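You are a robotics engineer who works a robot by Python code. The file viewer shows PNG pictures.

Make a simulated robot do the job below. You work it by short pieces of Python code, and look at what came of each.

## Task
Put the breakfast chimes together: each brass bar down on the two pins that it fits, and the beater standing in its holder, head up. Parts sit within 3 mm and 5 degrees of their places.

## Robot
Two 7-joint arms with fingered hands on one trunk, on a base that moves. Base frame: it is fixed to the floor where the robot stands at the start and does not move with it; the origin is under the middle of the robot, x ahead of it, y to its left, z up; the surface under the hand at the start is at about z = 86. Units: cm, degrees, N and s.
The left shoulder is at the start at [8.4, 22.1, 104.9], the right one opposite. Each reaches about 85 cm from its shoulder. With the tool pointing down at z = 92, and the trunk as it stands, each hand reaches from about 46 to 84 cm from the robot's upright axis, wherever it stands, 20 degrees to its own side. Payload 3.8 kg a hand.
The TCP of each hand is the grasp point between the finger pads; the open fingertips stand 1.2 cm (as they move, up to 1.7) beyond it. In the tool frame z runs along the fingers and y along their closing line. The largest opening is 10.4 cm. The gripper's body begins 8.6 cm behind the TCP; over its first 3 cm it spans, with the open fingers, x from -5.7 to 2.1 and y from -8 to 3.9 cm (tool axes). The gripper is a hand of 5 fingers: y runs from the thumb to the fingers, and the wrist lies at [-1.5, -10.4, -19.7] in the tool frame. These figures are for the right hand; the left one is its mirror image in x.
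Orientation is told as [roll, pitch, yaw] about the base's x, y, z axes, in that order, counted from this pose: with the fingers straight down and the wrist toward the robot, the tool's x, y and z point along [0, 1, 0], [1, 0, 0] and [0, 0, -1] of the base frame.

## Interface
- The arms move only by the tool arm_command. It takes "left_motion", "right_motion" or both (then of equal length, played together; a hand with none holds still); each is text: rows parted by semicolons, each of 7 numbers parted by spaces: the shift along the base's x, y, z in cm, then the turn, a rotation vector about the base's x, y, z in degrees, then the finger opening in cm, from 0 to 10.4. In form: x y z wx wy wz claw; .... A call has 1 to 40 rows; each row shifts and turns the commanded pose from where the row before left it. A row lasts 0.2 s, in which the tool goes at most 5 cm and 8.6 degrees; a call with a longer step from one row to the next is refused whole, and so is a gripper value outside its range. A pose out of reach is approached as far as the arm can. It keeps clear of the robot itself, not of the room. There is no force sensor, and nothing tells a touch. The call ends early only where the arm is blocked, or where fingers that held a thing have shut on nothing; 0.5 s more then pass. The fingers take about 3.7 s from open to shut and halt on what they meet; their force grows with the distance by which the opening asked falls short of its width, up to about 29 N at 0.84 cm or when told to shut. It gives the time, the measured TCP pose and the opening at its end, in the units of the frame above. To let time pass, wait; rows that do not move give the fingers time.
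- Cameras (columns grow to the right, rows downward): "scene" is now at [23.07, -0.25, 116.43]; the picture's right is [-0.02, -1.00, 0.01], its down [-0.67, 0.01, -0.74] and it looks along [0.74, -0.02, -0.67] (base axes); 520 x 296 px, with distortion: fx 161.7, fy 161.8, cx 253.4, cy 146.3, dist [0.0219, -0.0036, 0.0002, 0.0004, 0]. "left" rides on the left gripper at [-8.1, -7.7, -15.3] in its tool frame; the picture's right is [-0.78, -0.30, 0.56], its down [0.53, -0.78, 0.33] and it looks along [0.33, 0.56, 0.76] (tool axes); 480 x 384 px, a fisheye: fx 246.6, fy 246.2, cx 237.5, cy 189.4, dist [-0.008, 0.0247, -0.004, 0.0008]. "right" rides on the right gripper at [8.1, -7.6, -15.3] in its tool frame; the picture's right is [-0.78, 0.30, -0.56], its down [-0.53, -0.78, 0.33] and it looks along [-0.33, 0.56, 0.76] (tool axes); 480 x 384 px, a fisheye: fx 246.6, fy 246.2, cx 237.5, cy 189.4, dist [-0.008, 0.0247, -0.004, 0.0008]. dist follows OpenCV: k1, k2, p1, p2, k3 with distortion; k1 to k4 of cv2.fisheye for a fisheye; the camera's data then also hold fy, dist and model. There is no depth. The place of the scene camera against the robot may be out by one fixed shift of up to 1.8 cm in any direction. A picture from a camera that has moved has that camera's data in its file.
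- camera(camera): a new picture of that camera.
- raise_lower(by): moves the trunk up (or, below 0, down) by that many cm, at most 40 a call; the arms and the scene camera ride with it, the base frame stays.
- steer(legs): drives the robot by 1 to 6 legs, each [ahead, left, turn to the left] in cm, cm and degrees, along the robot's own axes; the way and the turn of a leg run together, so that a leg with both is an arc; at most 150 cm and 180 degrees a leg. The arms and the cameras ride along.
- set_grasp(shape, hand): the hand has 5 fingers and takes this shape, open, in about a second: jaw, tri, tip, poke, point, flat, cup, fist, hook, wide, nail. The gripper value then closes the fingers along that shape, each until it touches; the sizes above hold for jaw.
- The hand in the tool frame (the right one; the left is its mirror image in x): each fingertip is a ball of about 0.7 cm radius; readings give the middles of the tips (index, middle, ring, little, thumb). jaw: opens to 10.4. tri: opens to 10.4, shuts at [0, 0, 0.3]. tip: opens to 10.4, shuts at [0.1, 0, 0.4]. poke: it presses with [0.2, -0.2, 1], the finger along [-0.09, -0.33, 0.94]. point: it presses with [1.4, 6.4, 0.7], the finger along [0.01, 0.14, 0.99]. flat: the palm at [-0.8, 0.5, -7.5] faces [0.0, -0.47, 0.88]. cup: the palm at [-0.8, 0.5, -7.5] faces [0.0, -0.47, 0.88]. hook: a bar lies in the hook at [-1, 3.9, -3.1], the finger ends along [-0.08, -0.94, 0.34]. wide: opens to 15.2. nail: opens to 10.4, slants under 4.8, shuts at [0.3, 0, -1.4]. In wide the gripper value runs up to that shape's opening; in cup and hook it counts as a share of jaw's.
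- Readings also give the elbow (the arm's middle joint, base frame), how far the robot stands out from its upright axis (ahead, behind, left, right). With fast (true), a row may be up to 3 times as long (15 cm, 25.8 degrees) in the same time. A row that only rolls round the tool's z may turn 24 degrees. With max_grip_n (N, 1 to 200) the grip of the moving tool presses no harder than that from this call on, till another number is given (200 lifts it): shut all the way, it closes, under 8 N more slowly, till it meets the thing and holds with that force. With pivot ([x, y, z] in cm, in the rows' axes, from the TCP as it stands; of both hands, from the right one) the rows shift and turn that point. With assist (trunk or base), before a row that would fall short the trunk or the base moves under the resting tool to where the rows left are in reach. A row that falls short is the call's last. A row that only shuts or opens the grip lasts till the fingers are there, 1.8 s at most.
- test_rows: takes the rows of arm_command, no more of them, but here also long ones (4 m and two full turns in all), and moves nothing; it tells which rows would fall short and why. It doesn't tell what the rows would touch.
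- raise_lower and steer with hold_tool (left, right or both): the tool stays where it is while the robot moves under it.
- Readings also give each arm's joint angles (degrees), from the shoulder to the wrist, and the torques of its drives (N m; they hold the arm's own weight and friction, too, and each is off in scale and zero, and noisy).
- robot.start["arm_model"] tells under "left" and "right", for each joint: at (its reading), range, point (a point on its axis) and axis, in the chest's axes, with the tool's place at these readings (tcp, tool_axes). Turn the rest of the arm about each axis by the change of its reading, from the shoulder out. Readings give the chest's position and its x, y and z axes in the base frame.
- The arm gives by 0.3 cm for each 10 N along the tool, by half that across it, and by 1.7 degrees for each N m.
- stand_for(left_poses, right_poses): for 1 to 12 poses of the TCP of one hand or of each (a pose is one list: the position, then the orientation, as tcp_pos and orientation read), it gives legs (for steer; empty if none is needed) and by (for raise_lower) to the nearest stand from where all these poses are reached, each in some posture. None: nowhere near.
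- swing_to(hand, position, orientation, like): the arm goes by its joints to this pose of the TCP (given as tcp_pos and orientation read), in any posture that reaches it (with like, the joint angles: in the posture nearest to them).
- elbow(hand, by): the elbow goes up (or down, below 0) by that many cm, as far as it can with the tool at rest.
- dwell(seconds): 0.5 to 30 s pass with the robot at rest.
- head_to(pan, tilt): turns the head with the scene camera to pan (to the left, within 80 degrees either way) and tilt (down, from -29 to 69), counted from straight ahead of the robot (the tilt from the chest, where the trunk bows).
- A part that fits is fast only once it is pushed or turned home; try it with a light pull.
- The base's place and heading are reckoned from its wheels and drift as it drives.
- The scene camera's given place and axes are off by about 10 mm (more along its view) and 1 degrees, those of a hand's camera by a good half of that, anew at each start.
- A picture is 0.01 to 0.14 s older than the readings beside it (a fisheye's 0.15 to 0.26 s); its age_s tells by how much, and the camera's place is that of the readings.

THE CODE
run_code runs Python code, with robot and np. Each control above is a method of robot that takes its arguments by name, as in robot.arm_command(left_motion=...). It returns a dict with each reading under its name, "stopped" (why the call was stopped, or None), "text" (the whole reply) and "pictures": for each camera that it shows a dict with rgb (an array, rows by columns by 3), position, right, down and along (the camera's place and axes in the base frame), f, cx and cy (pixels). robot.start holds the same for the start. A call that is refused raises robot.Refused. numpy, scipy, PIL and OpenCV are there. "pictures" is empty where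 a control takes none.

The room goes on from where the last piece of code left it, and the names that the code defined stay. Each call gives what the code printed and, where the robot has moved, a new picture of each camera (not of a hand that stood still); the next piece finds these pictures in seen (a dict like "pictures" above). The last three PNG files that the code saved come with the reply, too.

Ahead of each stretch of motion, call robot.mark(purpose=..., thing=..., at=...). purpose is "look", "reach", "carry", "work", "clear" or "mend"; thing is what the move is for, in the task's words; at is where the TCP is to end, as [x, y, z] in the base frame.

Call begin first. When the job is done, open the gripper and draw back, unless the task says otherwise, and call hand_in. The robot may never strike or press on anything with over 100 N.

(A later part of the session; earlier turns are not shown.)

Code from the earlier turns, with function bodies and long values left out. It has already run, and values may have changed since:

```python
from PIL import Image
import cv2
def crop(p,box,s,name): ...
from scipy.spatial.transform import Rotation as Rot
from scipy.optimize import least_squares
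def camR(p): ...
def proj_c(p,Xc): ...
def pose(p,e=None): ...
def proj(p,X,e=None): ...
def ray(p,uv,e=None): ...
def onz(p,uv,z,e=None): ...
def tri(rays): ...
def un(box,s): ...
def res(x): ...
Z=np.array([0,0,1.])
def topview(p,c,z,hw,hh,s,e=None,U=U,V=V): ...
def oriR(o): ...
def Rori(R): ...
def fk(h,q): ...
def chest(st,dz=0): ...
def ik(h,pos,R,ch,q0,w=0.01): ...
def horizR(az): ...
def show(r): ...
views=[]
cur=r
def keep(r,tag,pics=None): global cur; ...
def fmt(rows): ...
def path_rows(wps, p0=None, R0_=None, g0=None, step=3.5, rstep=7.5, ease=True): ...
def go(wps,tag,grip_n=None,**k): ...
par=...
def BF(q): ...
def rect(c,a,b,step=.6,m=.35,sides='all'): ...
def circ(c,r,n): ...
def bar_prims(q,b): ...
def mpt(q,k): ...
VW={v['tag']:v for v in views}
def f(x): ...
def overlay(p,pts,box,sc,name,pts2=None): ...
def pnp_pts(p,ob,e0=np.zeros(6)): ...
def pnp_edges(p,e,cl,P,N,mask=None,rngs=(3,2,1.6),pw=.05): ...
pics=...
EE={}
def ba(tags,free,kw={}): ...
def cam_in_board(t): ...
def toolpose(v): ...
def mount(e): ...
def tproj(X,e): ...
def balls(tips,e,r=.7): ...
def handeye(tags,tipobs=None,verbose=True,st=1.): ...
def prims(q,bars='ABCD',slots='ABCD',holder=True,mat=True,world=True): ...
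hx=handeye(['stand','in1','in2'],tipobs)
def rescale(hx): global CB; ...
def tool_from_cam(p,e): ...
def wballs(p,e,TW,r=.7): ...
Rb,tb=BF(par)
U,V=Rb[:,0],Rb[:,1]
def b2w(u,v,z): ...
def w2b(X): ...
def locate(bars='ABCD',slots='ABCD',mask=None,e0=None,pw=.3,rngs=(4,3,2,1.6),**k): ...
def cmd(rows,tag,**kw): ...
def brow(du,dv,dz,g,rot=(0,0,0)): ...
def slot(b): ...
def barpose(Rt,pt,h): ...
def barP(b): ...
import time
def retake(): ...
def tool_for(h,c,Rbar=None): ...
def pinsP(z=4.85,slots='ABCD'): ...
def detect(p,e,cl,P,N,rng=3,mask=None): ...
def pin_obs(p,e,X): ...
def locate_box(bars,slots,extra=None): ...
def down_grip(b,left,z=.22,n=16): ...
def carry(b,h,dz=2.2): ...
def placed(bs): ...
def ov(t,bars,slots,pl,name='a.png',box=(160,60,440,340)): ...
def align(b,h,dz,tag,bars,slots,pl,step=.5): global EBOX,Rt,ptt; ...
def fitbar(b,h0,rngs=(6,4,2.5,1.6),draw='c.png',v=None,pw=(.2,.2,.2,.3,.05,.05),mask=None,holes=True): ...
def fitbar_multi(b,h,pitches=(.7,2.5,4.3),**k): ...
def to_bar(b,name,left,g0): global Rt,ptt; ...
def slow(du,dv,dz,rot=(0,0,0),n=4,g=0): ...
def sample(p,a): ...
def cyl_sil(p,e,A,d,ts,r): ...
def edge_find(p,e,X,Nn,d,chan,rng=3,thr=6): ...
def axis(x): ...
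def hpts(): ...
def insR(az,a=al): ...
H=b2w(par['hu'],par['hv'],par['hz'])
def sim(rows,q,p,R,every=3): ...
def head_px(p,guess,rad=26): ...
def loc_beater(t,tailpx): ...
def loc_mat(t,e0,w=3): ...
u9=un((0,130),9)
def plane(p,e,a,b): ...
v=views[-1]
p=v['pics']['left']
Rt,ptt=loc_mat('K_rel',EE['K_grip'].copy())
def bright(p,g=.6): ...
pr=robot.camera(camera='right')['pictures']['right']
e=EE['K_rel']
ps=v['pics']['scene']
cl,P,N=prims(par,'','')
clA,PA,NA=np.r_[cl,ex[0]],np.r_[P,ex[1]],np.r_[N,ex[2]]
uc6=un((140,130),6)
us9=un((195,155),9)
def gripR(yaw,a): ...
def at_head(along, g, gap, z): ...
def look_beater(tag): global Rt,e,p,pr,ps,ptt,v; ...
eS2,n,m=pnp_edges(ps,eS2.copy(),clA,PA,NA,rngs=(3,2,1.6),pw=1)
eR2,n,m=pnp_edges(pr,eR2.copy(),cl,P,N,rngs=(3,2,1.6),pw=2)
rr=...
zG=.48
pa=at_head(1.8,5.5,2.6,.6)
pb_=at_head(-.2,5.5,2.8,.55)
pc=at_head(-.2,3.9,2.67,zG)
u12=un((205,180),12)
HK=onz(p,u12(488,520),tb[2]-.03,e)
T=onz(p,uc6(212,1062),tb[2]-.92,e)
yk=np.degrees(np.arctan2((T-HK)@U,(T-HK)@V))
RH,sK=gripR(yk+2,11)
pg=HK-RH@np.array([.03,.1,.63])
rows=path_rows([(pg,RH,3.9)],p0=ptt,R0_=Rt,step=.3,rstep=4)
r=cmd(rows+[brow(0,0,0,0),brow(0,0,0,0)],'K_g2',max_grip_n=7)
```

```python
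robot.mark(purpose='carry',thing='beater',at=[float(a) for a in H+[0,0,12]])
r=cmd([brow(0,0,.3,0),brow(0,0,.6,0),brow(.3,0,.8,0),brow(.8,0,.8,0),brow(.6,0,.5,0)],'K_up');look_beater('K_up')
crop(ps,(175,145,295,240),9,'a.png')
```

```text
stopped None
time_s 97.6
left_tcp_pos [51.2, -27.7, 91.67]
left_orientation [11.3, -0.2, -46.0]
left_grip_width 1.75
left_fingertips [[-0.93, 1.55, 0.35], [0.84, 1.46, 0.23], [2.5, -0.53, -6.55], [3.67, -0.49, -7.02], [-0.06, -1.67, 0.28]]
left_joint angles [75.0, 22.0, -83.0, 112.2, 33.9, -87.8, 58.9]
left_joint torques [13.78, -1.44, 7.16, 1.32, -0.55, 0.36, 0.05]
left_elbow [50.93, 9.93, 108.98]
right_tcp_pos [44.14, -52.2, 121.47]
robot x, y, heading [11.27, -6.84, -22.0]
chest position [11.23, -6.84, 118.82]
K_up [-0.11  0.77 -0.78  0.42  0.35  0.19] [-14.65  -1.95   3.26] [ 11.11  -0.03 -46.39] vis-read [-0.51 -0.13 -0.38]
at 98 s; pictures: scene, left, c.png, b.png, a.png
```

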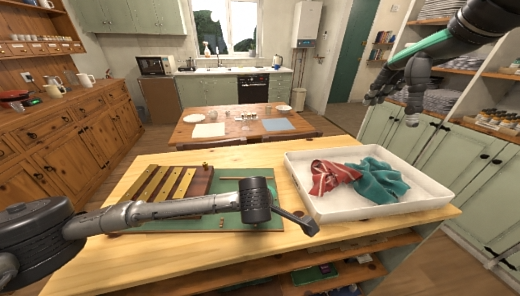

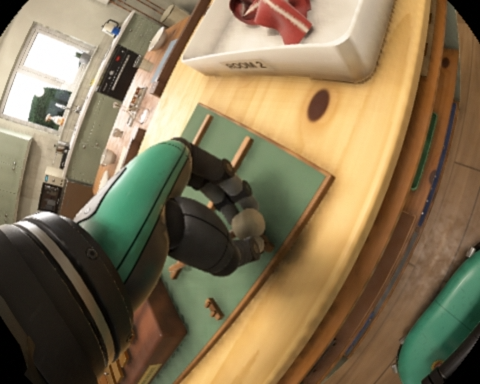

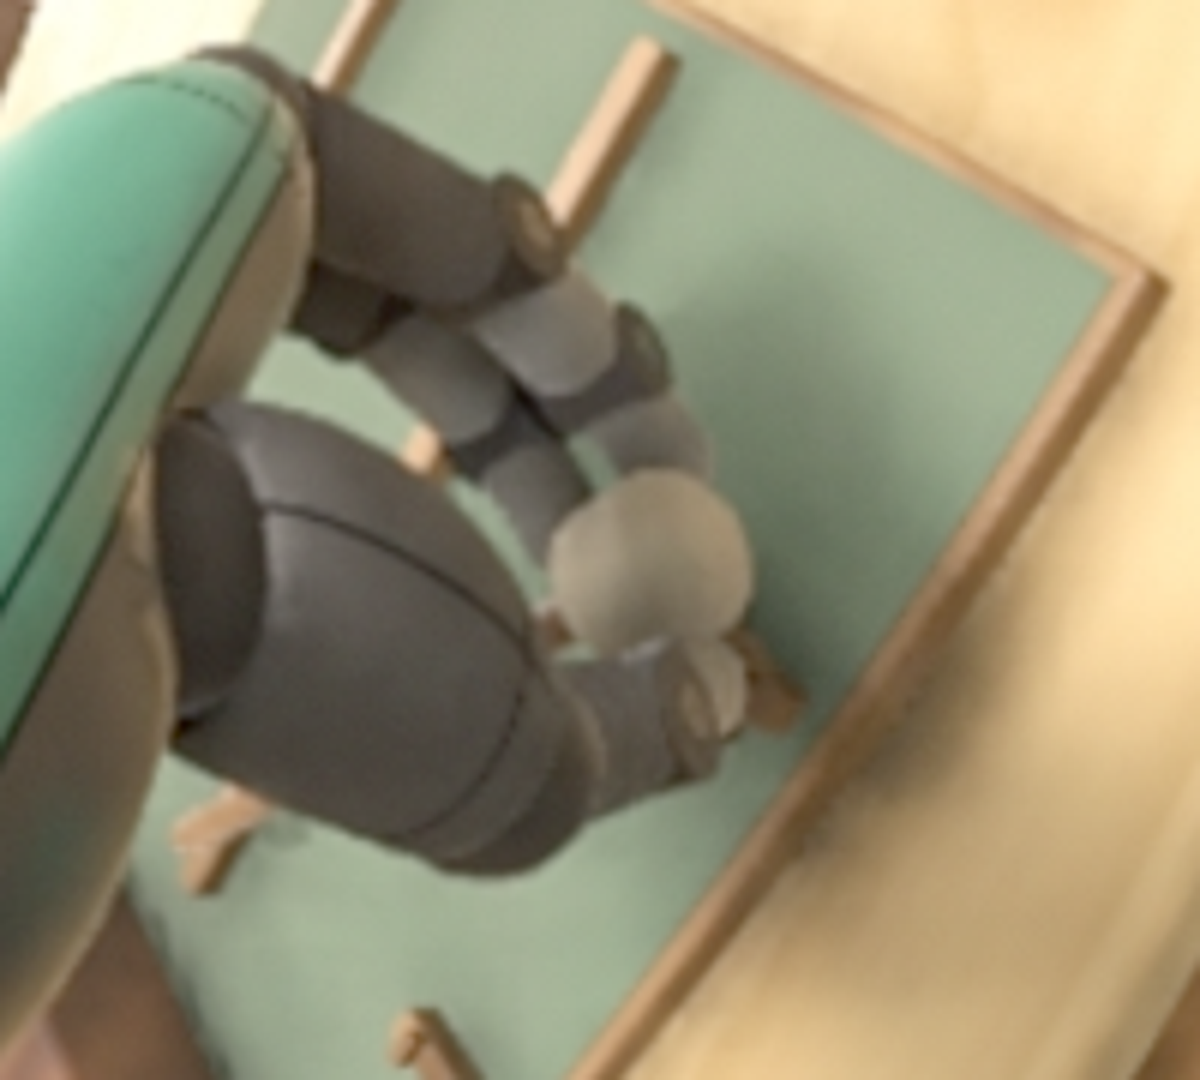

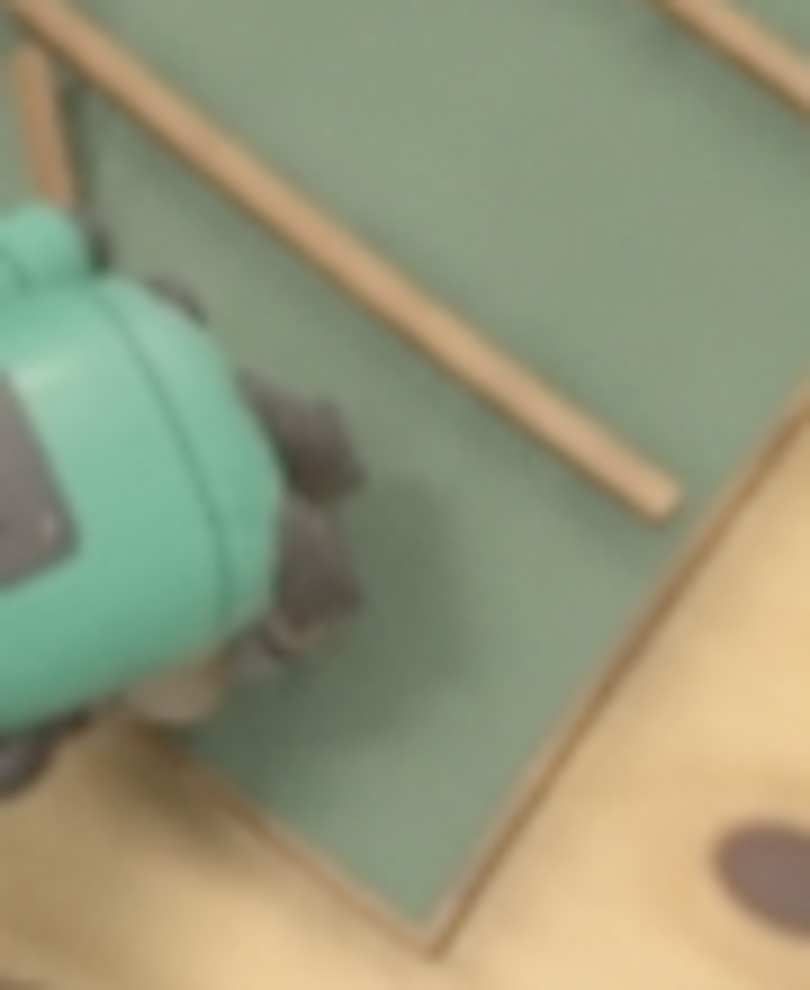

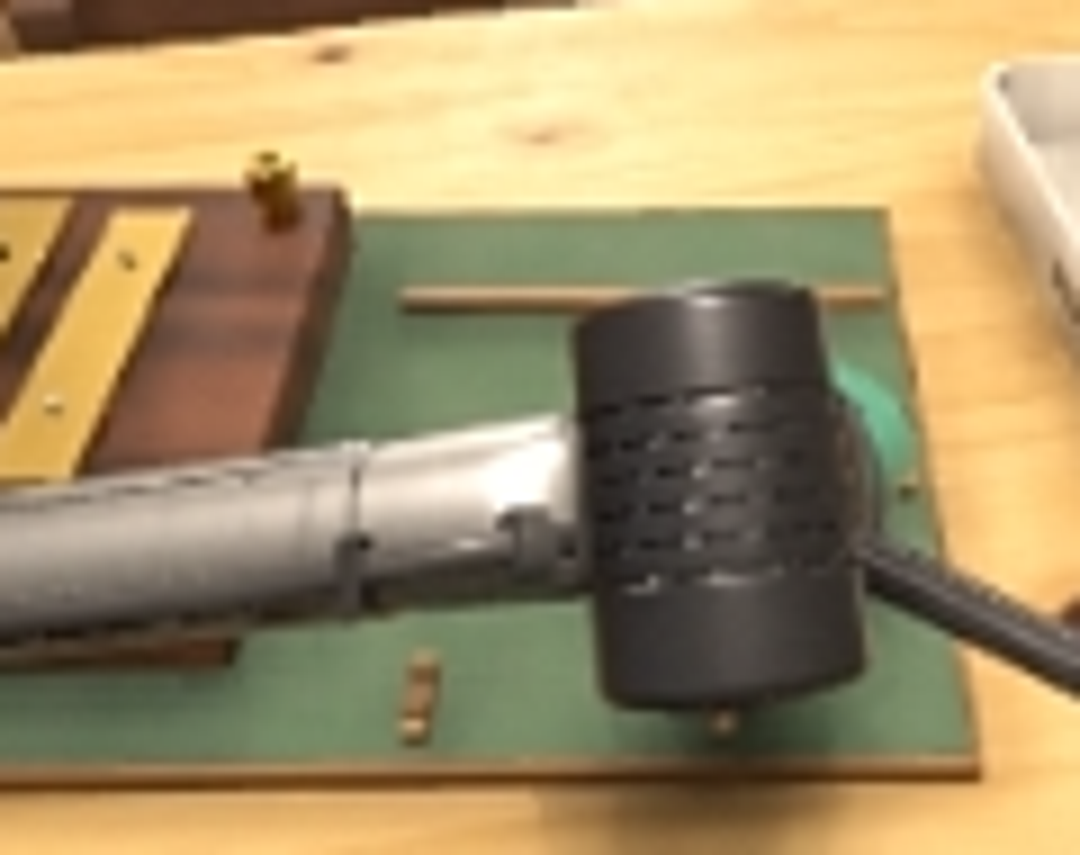

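```python
X,rr=tri([ray(p,uc6(192,838),e),ray(pr,u9(33,62),eR2)]);print('tail',w2b(X),np.array(rr),'tool',Rt.T@(X-ptt))
def on_sphere(o,d_,C,r,far=True):
    b=(o-C)@d_;c=(o-C)@(o-C)-r*r;q=np.sqrt(max(0,b*b-c));return o+d_*(-b+q if far else -b-q)
print('tail by length',w2b(on_sphere(*ray(p,uc6(192,838),e),ptt+Rt@[0,0,.5],14.65)),w2b(on_sphere(*ray(pr,u9(33,62),eR2),ptt+Rt@[0,0,.5],14.65)))
pn=robot.camera(camera='left');print(pn['taken'] if 'taken' in pn else '')
ims=[bright(q,.5) for q in (pics['K_head2'],pics['K_g2'],pics['K_up'],pn['pictures']['left'])]
Image.fromarray(np.vstack([np.hstack([cv2.resize(i[190:260,215:280],None,fx=9,fy=9,interpolation=cv2.INTER_CUBIC) for i in ims[k:k+2]]) for k in (0,2)])).save('a.png')
Image.fromarray(np.vstack([np.hstack([cv2.resize(i[245:315,150:215],None,fx=7,fy=7,interpolation=cv2.INTER_CUBIC) for i in ims[k:k+2]]) for k in (0,2)])).save('b.png')
```

```text
tail [-6.72 10.45  1.22] [0.01 0.01] tool [13.85  2.48  4.8 ]
tail by length [-6.76 10.4   1.25] [-6.75 10.4   1.31]
at 98 s; pictures: a.png, b.png
```

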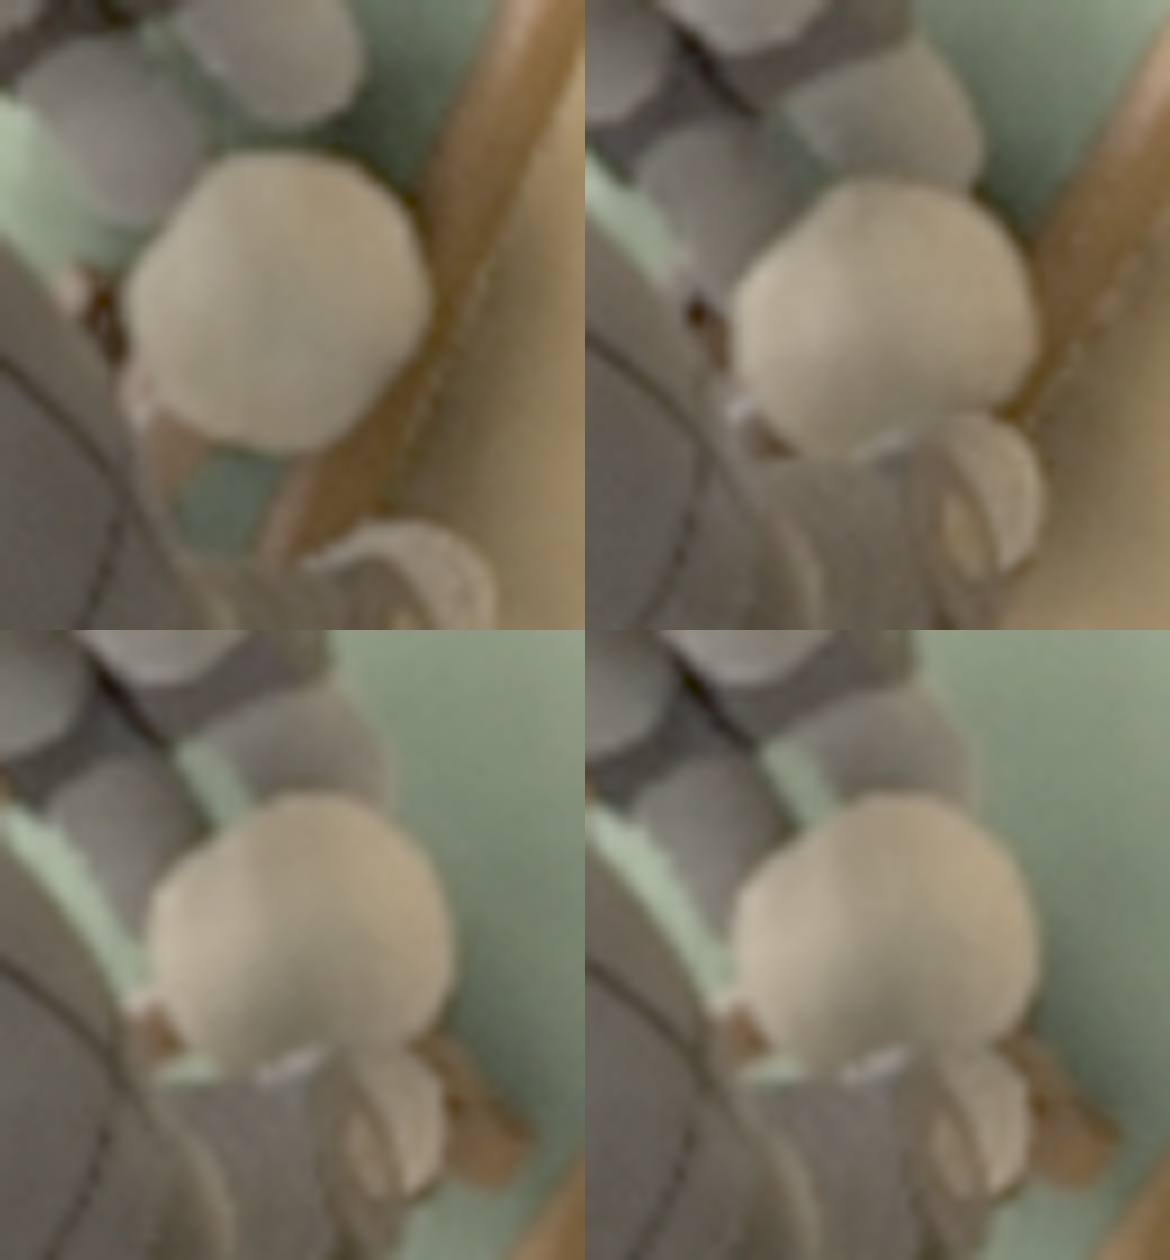

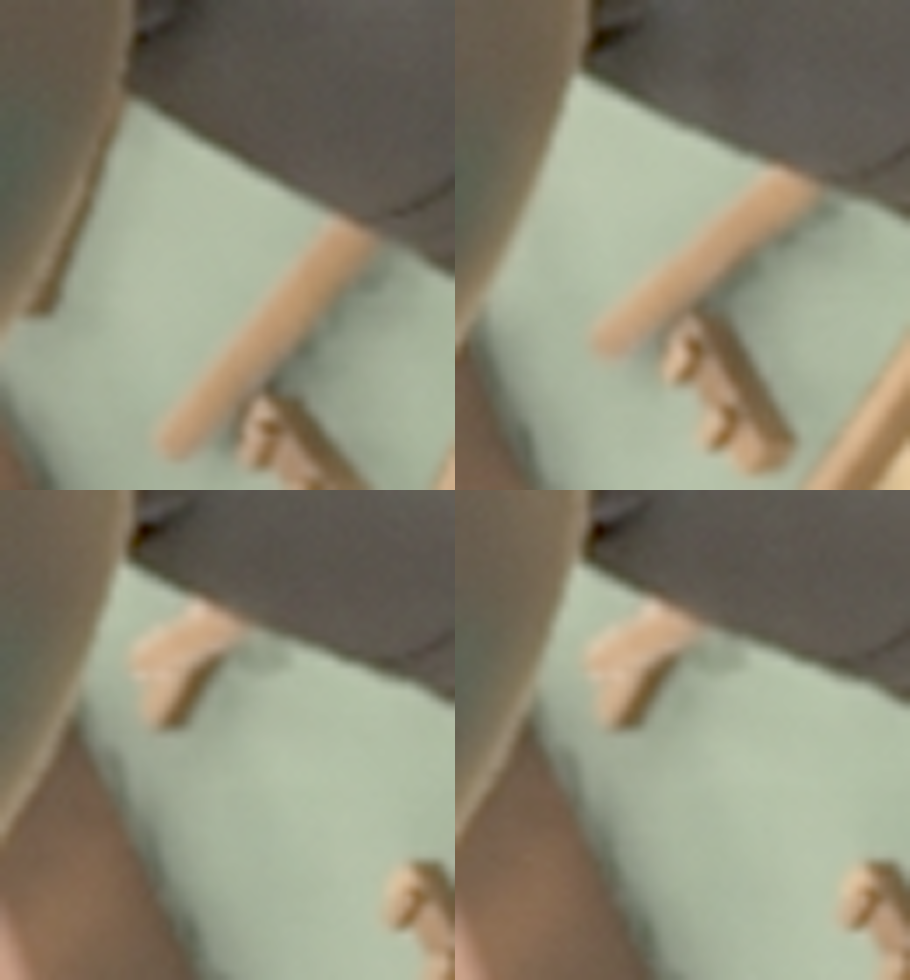

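```python
hT=np.array([0,.12,.5]);dT=np.array([13.85,2.48,4.8])-hT;dT/=np.linalg.norm(dT);LK=15.08
def uprightR(dT,az):
    a=np.array([0,0,1.])-dT*dT[2];a/=np.linalg.norm(a)
    h=np.array([np.cos(np.radians(az)),np.sin(np.radians(az)),0])
    return np.stack([-Z,h,np.cross(-Z,h)],1)@np.stack([dT,a,np.cross(dT,a)],1).T
AZ=-72
RU=uprightR(dT,AZ);pU=H+[0,0,LK+2.2]-RU@hT
rv=Rot.from_matrix(RU@Rt.T).as_rotvec();print(Rori(RU),np.degrees(rv),pU)
T0=ptt+Rt@(hT+dT*LK);print(w2b(T0))
def kpose(a,tail):
    R=Rot.from_rotvec(rv*a).as_matrix()@Rt;return b2w(*tail)-R@(hT+dT*LK),R
KW=[kpose(.3,(-1,10,2.5)),kpose(.6,(3,11.5,5.5)),kpose(.85,(5.3,15,8.8)),kpose(1,(par['hu'],par['hv'],par['hz']+2.2))]
for q,R in KW: print(w2b(q),Rori(R))
rows=path_rows([(q,R,0) for q,R in KW]+[(pU-[0,0,5.5],RU,0),(pU-[0,0,5.5]-RU[:,2]*6,RU,0)],p0=ptt,R0_=Rt,step=3,rstep=7,ease=False)
t=robot.test_rows(left_motion=fmt(rows))['text'];print(t)
sim(rows,np.array(cur['left_joint angles']),np.array(cur['left_tcp_pos']),oriR(cur['left_orientation']))
if t.startswith('every'):
    r=go([KW[0]+(0,)],'K_c1',p0=ptt,R0_=Rt,step=1.6,rstep=4)
    retake();v=views[-1];p=v['pics']['left']
    ims=[bright(q,.5) for q in (pics['K_up'],p)]
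    Image.fromarray(np.hstack([cv2.resize(i[185:305,150:280],None,fx=5.5,fy=5.5,interpolation=cv2.INTER_CUBIC) for i in ims])).save('a.png')
```

```text
[-72.75   9.24  20.85] [-84.95  27.48  60.78] [ 77.61 -16.88 111.79]
[-6.52 10.78  1.18]
[-5.26 -2.4  10.3 ] [-14.27  -8.51 -25.89]
[ 1.67  3.08 18.15] [-41.15  -7.01  -3.63]
[ 5.01 11.8  23.71] [-61.72   1.6   12.74]
[ 5.67 18.82 23.76] [-72.75   9.24  20.85]
every row is in reach
left fingertips at the last pose, as now bent (base frame): [[78.2, -11.4, 108.9], [77.6, -10.9, 107.3], [73.4, -5.0, 108.2], [72.9, -4.4, 107.2], [75.0, -12.2, 108.7]]
2 [ 56. -30.  96.] [ 80.  26. -81. 107.  38. -77.  72.] 0.0 elbow [ 52.  12. 111.] wrist [ 48. -21. 114.]
5 [ 62. -31. 101.] [ 83.  30. -79. 104.  39. -68.  86.] 0.0 elbow [ 52.  14. 113.] wrist [ 52. -19. 117.]
8 [ 67. -30. 106.] [ 85.  36. -77. 103.  39. -60. 101.] 0.0 elbow [ 52.  17. 114.] wrist [ 56. -15. 119.]
11 [ 72. -26. 110.] [ 86.  45. -75. 105.  38. -54. 118.] 0.0 elbow [ 51.  21. 115.] wrist [ 59. -10. 120.]
14 [ 77. -19. 112.] [ 84.  54. -74. 106.  34. -47. 138.] 0.0 elbow [ 49.  26. 115.] wrist [ 62.  -4. 119.]
17 [ 78. -17. 107.] [ 75.  58. -74. 106.  22. -41. 151.] 0.0 elbow [ 48.  28. 113.] wrist [ 62.  -2. 113.]
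19 [ 76. -11. 108.] [ 76.  69. -74. 114.  26. -38. 149.] 0.0 elbow [ 45.  32. 115.] wrist [ 61.   3. 115.]
10 rows
stopped None
time_s 100.1
left_tcp_pos [59.65, -32.01, 98.62]
left_orientation [-14.0, -8.3, -25.4]
left_grip_width 1.79
left_fingertips [[-0.82, 1.76, 0.43], [0.84, 1.46, 0.23], [2.5, -0.53, -6.55], [3.67, -0.49, -7.02], [-0.06, -1.67, 0.28]]
left_joint angles [73.3, 24.8, -70.0, 104.1, 33.9, -75.9, 73.9]
left_joint torques [15.57, -1.42, 7.41, 1.35, -0.65, 0.6, 0.05]
left_elbow [51.21, 11.26, 108.57]
right_tcp_pos [44.13, -52.19, 121.47]
robot x, y, heading [11.26, -6.84, -22.0]
chest position [11.23, -6.83, 118.78]
at 100 s; pictures: scene, left, a.png
```

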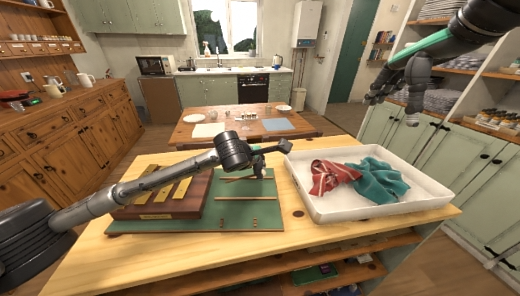

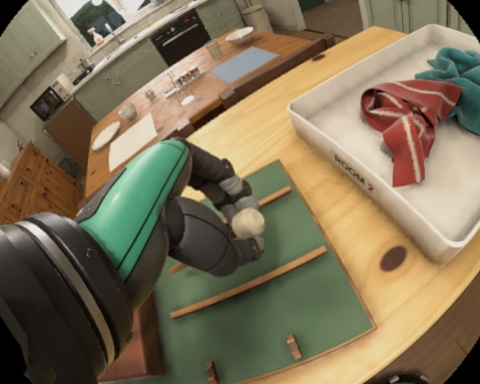

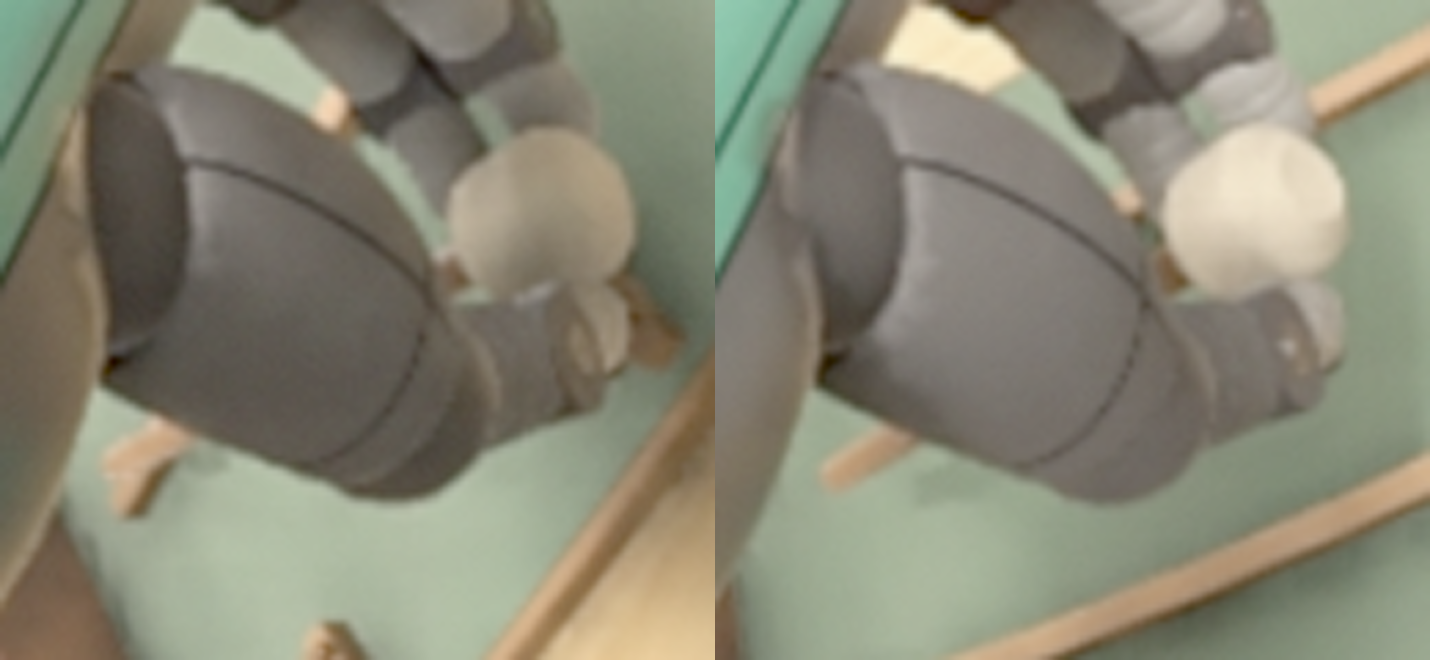

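```python
off=np.array([0,-.15,-.2])
r=go([(q-off,R,0) for q,R in KW[1:]],'K_over',step=2.4,rstep=5.5)
time.sleep(.3);retake()
EBOX=np.array([-.5,.7,-.7,.4,.25,.1])
Rt,ptt=locate_box('','A',placed('ABCD'))
v=views[-1];p=pics['K_over'];e=EE['K_over'];ps=v['pics']['scene'];pr=robot.camera(camera='right')['pictures']['right']
overlay(p,proj(p,np.r_[PA,hpts()],e),(120,150,360,384),5,'a.png')
crop(ps,(165,95,265,195),11,'b.png');crop(pr,(0,0,130,110),9,'c.png')
```

```text
15 rows
stopped None
time_s 103.5
left_tcp_pos [77.69, -16.8, 111.92]
left_orientation [-72.8, 9.2, 21.0]
left_grip_width 1.79
left_fingertips [[-0.82, 1.76, 0.43], [0.84, 1.46, 0.23], [2.5, -0.53, -6.55], [3.67, -0.49, -7.02], [-0.06, -1.67, 0.28]]
left_joint angles [51.7, 45.5, -35.2, 108.3, 28.2, -54.6, 122.6]
left_joint torques [13.17, 2.32, 6.94, 2.76, -0.51, 0.89, 0.0]
left_elbow [46.58, 23.84, 104.77]
right_tcp_pos [44.13, -52.18, 121.48]
robot x, y, heading [11.26, -6.84, -22.0]
chest position [11.23, -6.82, 118.8]
K_over e [-0.46  0.19 -0.36 -0.74 -0.34  0.38] {'bar': 49, 'mat': 46, 'disc': 0} tool in board [ 6.04 19.09 24.01] [-72.16   9.74  20.41] vis-read [0.37 0.02 0.12]
at 103 s; pictures: scene, left, a.png, b.png, c.png
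```

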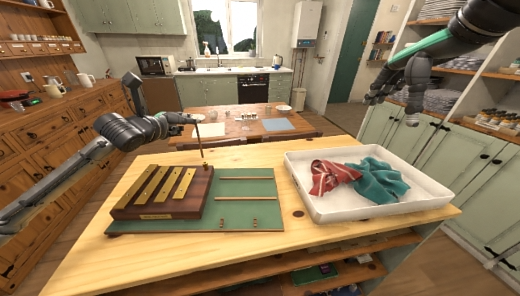

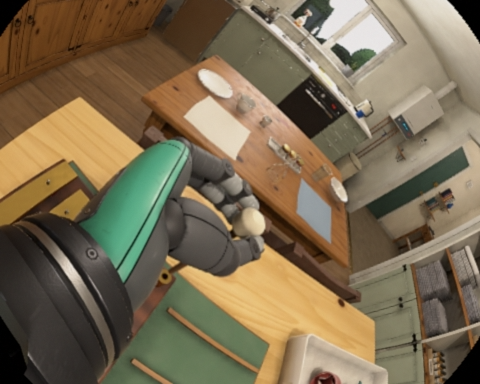

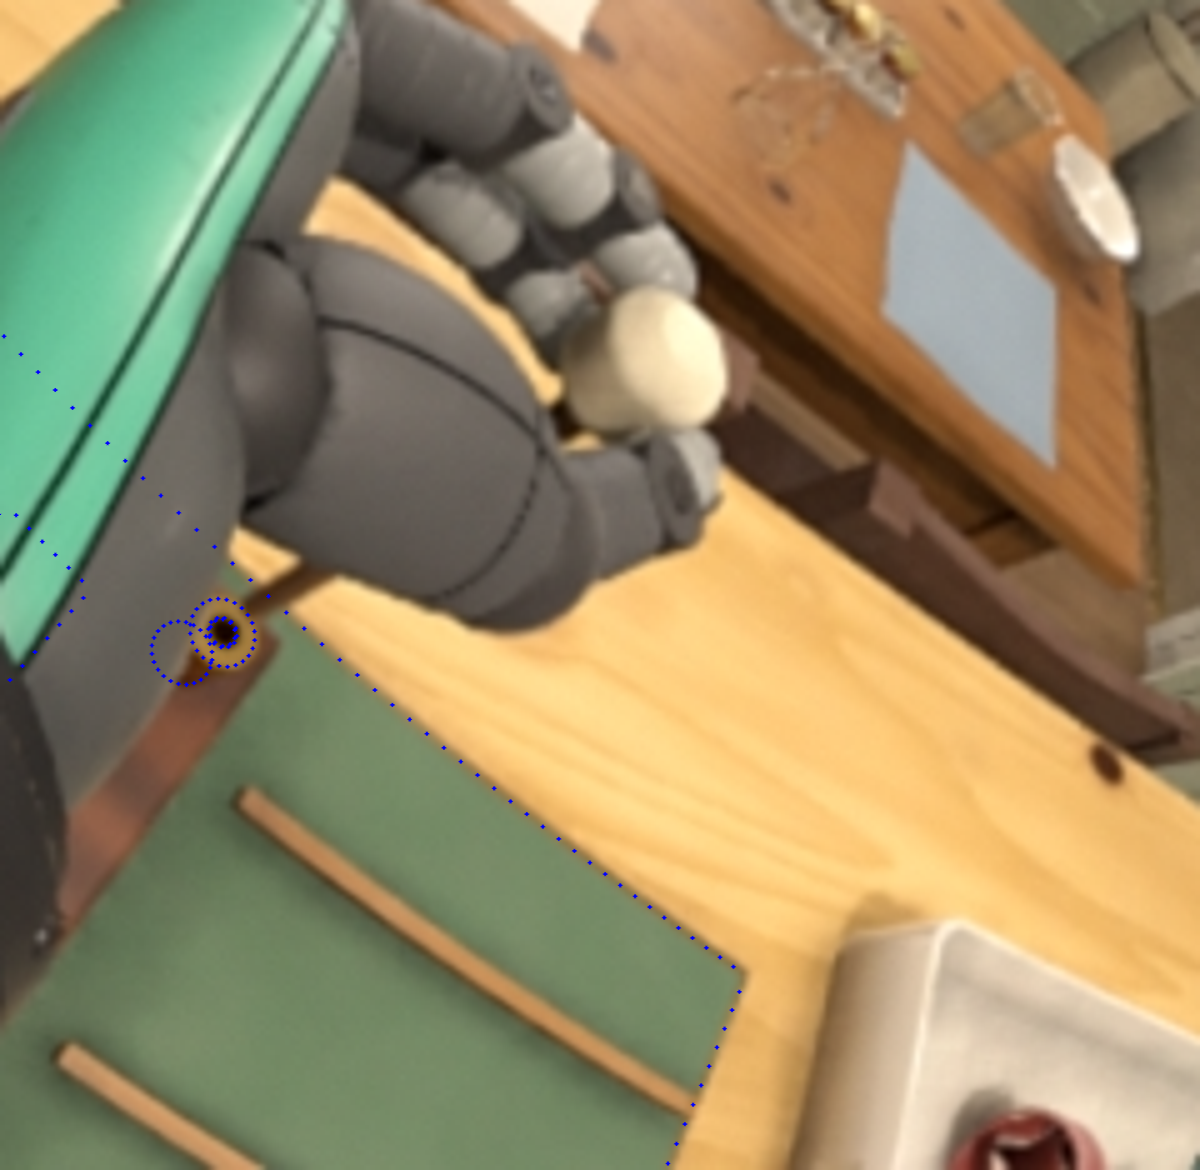

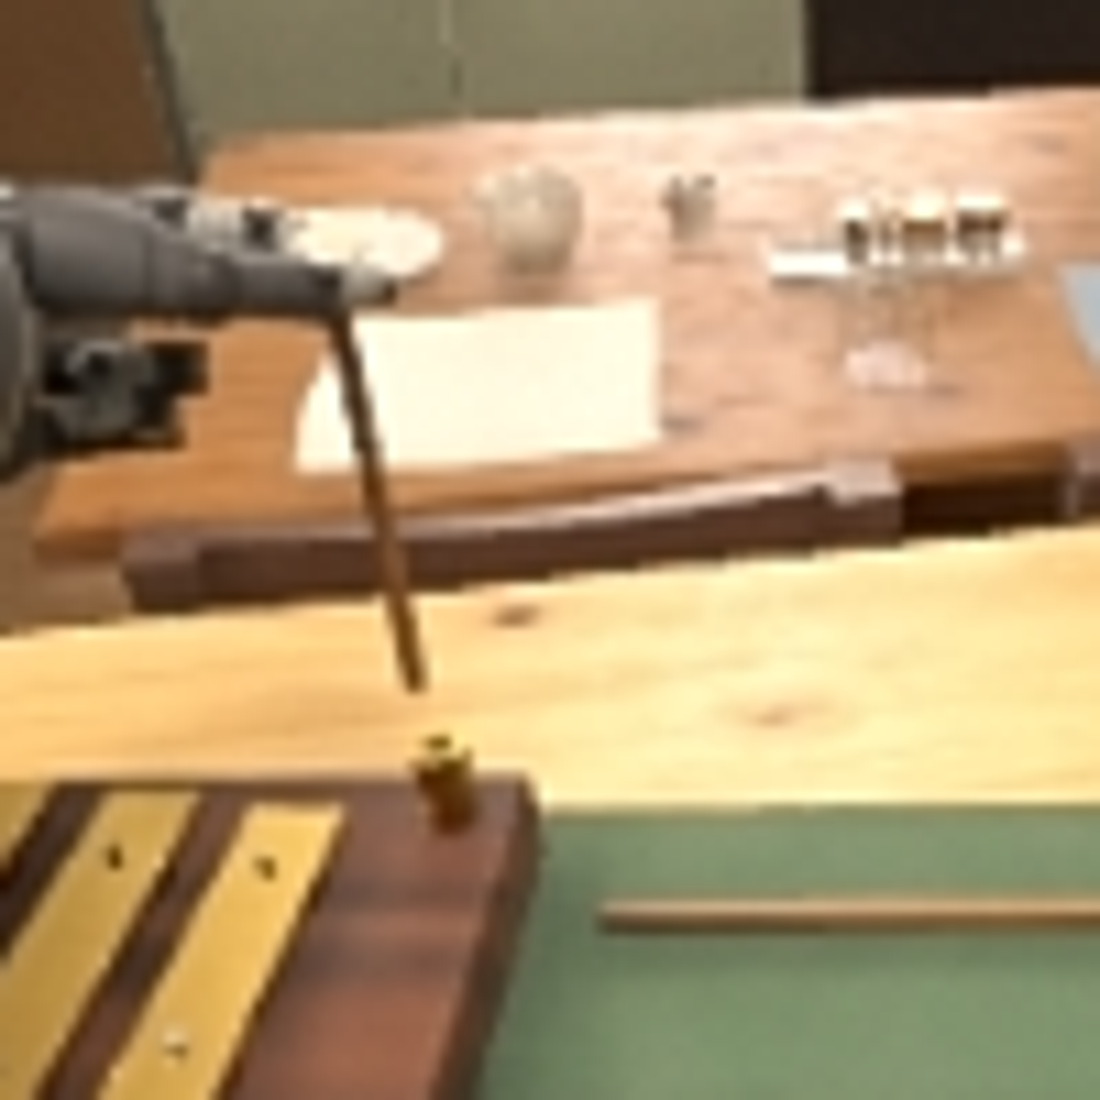

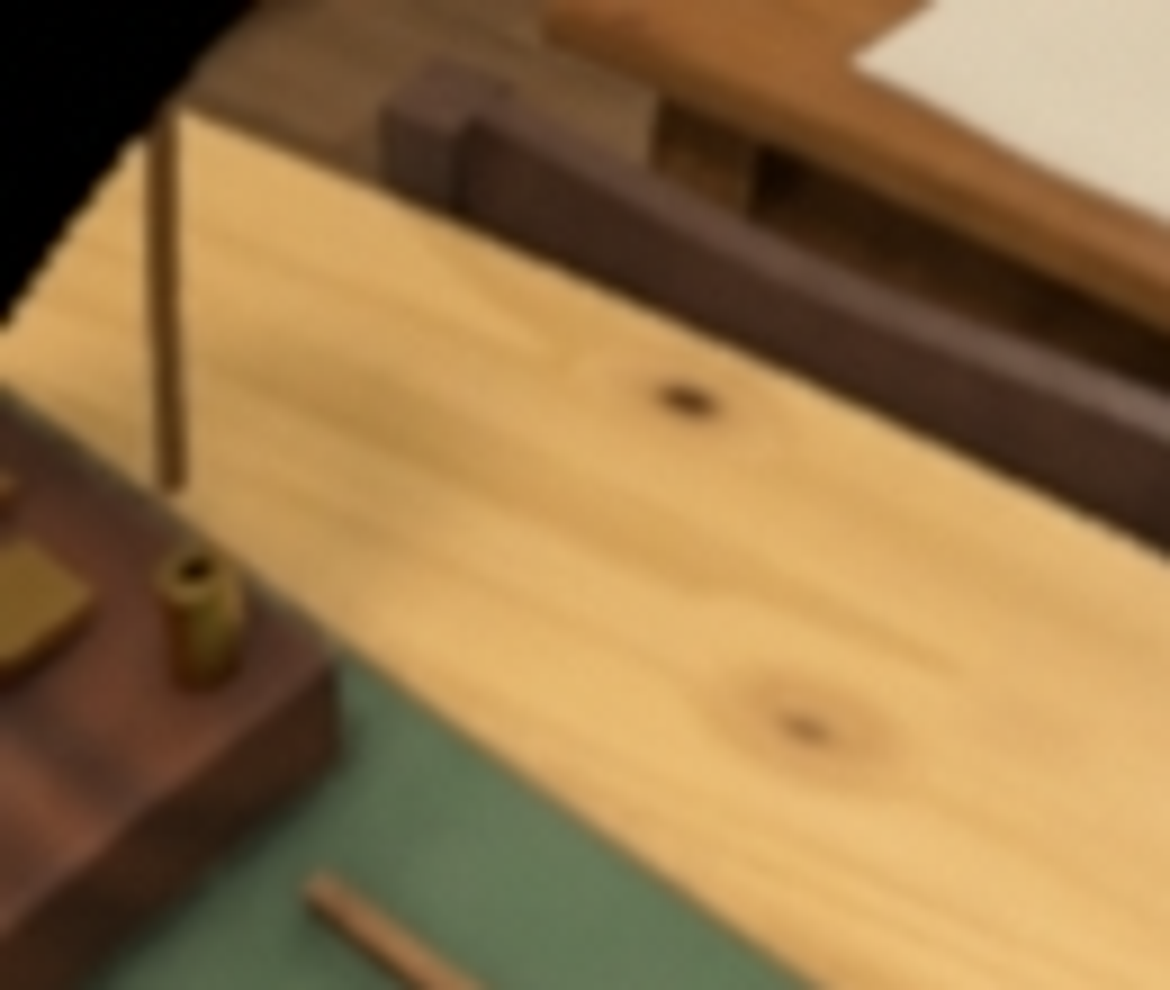

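```python
def dark_c(p,a,rad):
    s=np.arange(-rad,rad+.01,.2);xx,yy=np.meshgrid(s,s);c=np.array(a,float)
    for it in range(4):
        I=sample(p,np.stack([xx+c[0],yy+c[1]],-1))[...,:2].mean(-1);m=np.hypot(xx,yy)<=rad
        lo=I[np.hypot(xx,yy)<=rad*.6].min();hi=np.percentile(I[m],80);w=np.clip(lo+.6*(hi-lo)-I,0,None)*m
        c=c+[(w*xx).sum()/w.sum(),(w*yy).sum()/w.sum()]
    return c
rs=[]
for t,rad in (('A_pre',8),('A_grip',8),('in1',4),('s_l',2.5),('s_r',2.5),('stand',2.5)):
    c=dark_c(pics[t],proj(pics[t],H,EE[t])[0],rad);rs.append(ray(pics[t],c,EE[t]))
H2,rr=tri(rs);print('holder',w2b(H2),np.array(rr));H=H2
def line_pts(p,e,A,d,ts,half):
    a=proj(p,A+ts[:,None]*d,e);tt=proj(p,A+(ts[:,None]+.05)*d,e)-a;n=np.stack([tt[:,1],-tt[:,0]],1);n/=np.linalg.norm(n,axis=1)[:,None]
    s=np.arange(-half,half+.01,.2);C=sample(p,a[:,None]+n[:,None]*s[None,:,None])[...,:2].mean(-1);I=[];Q=[]
    for i,f in enumerate(C):
        l,r_=f[:3].mean(),f[-3:].mean()
        if min(l,r_)<f.min()+50 or abs(l-r_)>45: continue
        bg=np.linspace(l,r_,len(f));dd=bg-f;w=np.clip(dd/dd.max(),.15,.7)-.15
        I.append(i);Q.append(a[i]+n[i]*(w*s).sum()/w.sum())
    I=np.array(I,int);return ts[I],np.array(Q).reshape(-1,2),n[I]
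def measure_beater(x0,tips=None,draw=True):
    global eS2,eR2,p,e,ps,pr,v,Rt,ptt,BK
    v=views[-1];t=v['tag'];p=v['pics']['left'];ps=v['pics']['scene'];pr=robot.camera(camera='right')['pictures']['right'];v['pics']['right']=pr;pics[t]=p;VW[t]=v
    eS2,_,_=pnp_edges(ps,eS2.copy(),clA,PA,NA,rngs=(3,2,1.6),pw=1);eR2,_,_=pnp_edges(pr,eR2.copy(),cl,P,N,rngs=(3,2,1.6),pw=2)
    Rt,ptt=loc_mat(t,np.array([-.55,.45,-.55,-.2,0,.25]),w=2);e=EE[t]
    cams={'s':(ps,eS2,1.3,4),'r':(pr,eR2,2.2,4.5),'l':(p,e,4.5,7)};OFF={}
    for k,(pp,ee,rad,half) in cams.items():
        a=proj(pp,H,ee)[0];OFF[k]=dark_c(pp,a,rad)-a if x0[4]>1.2 else HOFF[k]
    if x0[4]>1.2: HOFF.update(OFF)
    def ax(x):
        d_=Rb@np.array([np.radians(x[2]),np.radians(x[3]),1]);return H+Rb@np.array([x[0],x[1],x[4]]),d_/np.linalg.norm(d_)
    x=np.array(x0,float);hd=ptt+Rt@hT
    for it in range(3):
        A_,d_=ax(x);D={k:line_pts(pp,ee,A_,d_,np.arange(.6,13,.3),half) for k,(pp,ee,rad,half) in cams.items()}
        def g(x):
            A_,d_=ax(x);r=[]
            for k,(pp,ee,rad,half) in cams.items():
                ts,Q,n=D[k]
                if len(ts): r.append(((proj(pp,A_+ts[:,None]*d_,ee)+OFF[k]-Q)*n).sum(1))
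                if tips and k in tips: r.append(2*(proj(pp,A_+.41*d_,ee)[0]+OFF[k]-tips[k]))
            return np.concatenate(r+[(A_+LK*d_-hd)*1.5])
        s=least_squares(g,x,loss='soft_l1',f_scale=.3);x=s.x
    A_,d_=ax(x);BK=(A_,d_)
    print('offs',OFF,{k:len(D[k][0]) for k in D});print('tail du,dv',x[:2],'height',x[4],'lean u,v',x[2:4],'head res',s.fun[-3:]/1.5,'med',np.median(np.abs(s.fun)))
    if draw:
        ims=[]
        for k,w_ in (('l',20),('s',12),('r',16)):
            pp,ee,_,_=cams[k];c=proj(pp,H,ee)[0].round().astype(int);box=(c[0]-w_+4,c[1]-w_-4,c[0]+w_+4,c[1]+w_-4) if k=='l' else (c[0]-w_,c[1]-w_-2,c[0]+w_,c[1]+w_-2)
            ring=np.r_[circ(H,.47,12)[0],circ(H,1.02,20)[0]]
            overlay(dict(rgb=bright(pp,.75)),proj(pp,ring,ee)+OFF[k],box,240/w_,'t.png',np.r_[proj(pp,cyl_sil(pp,ee,A_,d_,np.arange(.41,6,.5),.41)[0],ee),wballs(pp,ee,[A_+.41*d_],.41)]+OFF[k]);ims.append(np.array(Image.open('t.png')))
        import os;os.remove('t.png');Image.fromarray(np.hstack(ims)).save('a.png')
    return x
HOFF={}
xb=measure_beater([0,.4,0,0,2.2],tips=dict(s=un((165,95),11)(415,683),r=un((0,0),9)(172,478),l=un((120,150),5)(254,606)))
```

```text
holder [ 6.07 18.53  6.3 ] [0.06 0.1  0.01 0.02 0.01 0.02]
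K_over [-0.64  0.5  -0.58 -0.3  -0.04  0.44] [ 5.78 19.05 24.01] [-72.49   9.32  20.44] vis-read [0.12 0.09 0.12]
offs {'s': array([ 0.14, -0.22]), 'r': array([ 0.14, -0.37]), 'l': array([0.08, 0.34])} {'s': 22, 'r': 26, 'l': 5}
tail du,dv [-0.18  0.3 ] height 2.3953884729998123 lean u,v [2.73 0.92] head res [ 0.51  0.1  -0.08] med 0.07382838042911367
at 103 s; pictures: a.png
```

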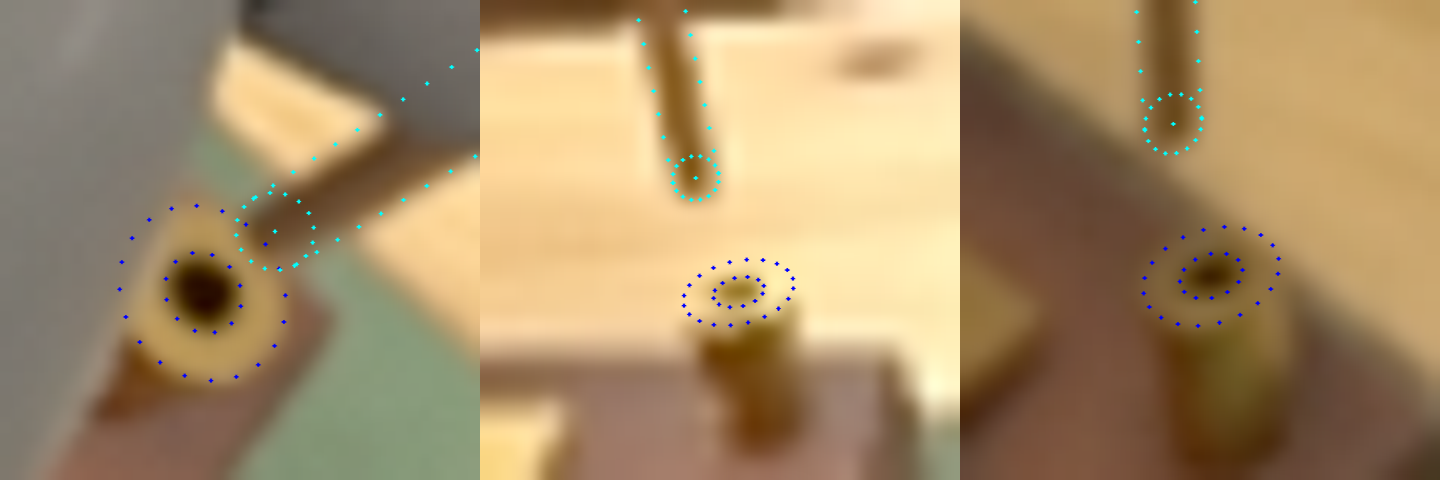

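```python
def tail_move(du,dv,dz,lu,lv,n=5):
    return slow(du+np.radians(lu)*LK,dv+np.radians(lv)*LK,dz,(-lv,lu,0),n=n)
r=cmd(tail_move(.18,-.3,-1.75,-2.0,-.8,n=6),'K_o2');time.sleep(.3);retake()
xb=measure_beater([0,0,.5,0,.65])
```

```text
stopped None
time_s 105.0
left_tcp_pos [77.19, -16.81, 110.23]
left_orientation [-73.8, 7.4, 20.8]
left_grip_width 1.75
left_fingertips [[-0.91, 1.61, 0.36], [0.84, 1.46, 0.23], [2.5, -0.53, -6.55], [3.67, -0.49, -7.02], [-0.07, -1.66, 0.31]]
left_joint angles [47.7, 45.3, -35.2, 109.7, 22.7, -51.7, 124.7]
left_joint torques [13.59, 2.53, 6.14, 2.52, -0.51, 1.0, 0.0]
left_elbow [45.97, 24.09, 103.68]
right_tcp_pos [44.13, -52.18, 121.48]
robot x, y, heading [11.27, -6.84, -22.0]
chest position [11.22, -6.82, 118.8]
K_o2 [-0.6   0.65 -0.67 -0.31 -0.07  0.06] [ 5.22 18.61 22.23] [-73.57   7.56  20.59] vis-read [-0.07 -0.08  0.03]
offs {'s': array([ 0.14, -0.22]), 'r': array([ 0.14, -0.37]), 'l': array([0.08, 0.34])} {'s': 28, 'r': 28, 'l': 3}
tail du,dv [-0.16 -0.08] height 0.695686114959335 lean u,v [ 0.28 -0.1 ] head res [ 0.36 -0.06 -0.  ] med 0.0660914508426832
at 105 s; pictures: scene, left, a.png
```

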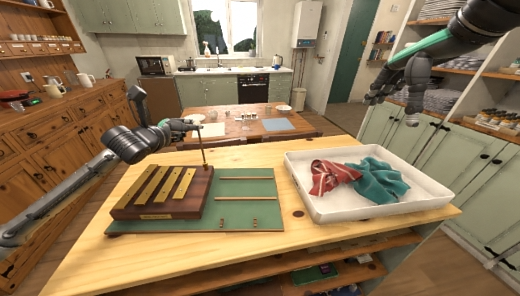

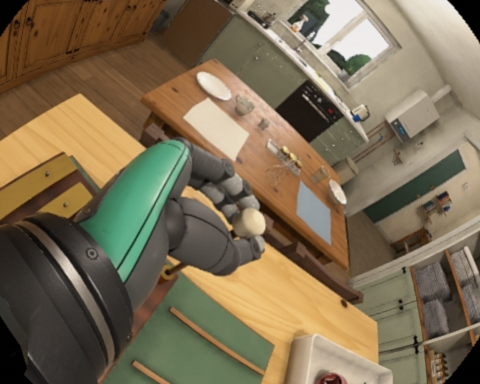

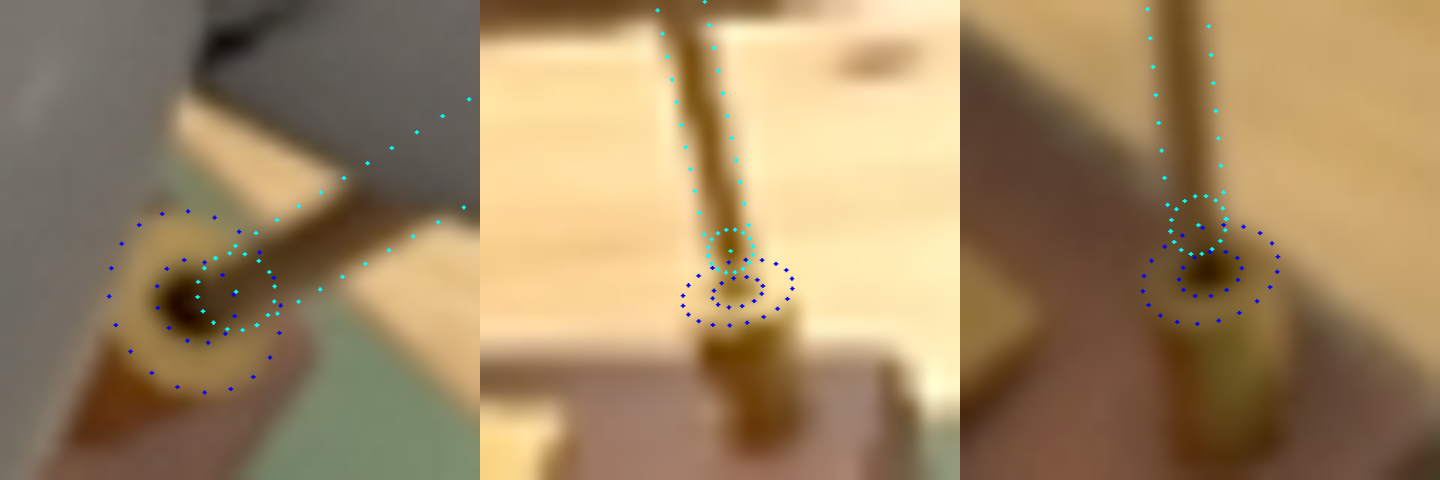

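```python
r=cmd(tail_move(.16,.07,-.55,0,0,n=3),'K_o3');time.sleep(.3);retake()
xb=measure_beater([0,0,.3,0,.15])
```

```text
stopped None
time_s 105.9
left_tcp_pos [77.36, -17.08, 109.7]
left_orientation [-73.7, 7.4, 20.9]
left_grip_width 1.75
left_fingertips [[-0.91, 1.61, 0.36], [0.84, 1.46, 0.23], [2.5, -0.53, -6.55], [3.67, -0.49, -7.02], [-0.07, -1.66, 0.31]]
left_joint angles [47.2, 44.9, -35.3, 109.1, 22.0, -51.0, 124.7]
left_joint torques [12.9, 2.66, 6.56, 2.65, -0.46, 0.98, -0.04]
left_elbow [45.66, 24.03, 103.72]
right_tcp_pos [44.13, -52.18, 121.48]
robot x, y, heading [11.26, -6.84, -22.0]
chest position [11.23, -6.82, 118.8]
K_o3 [-0.53  0.52 -0.6  -0.26  0.01  0.21] [ 5.54 18.5  21.68] [-73.61   7.5   20.52] vis-read [ 0.   -0.04  0.01]
offs {'s': array([ 0.14, -0.22]), 'r': array([ 0.14, -0.37]), 'l': array([0.08, 0.34])} {'s': 31, 'r': 30, 'l': 4}
tail du,dv [ 0.05 -0.12] height 0.14711935690918185 lean u,v [ 0.32 -0.05] head res [ 0.31  0.06 -0.  ] med 0.10215017089264031
at 106 s; pictures: scene, left, a.png
```

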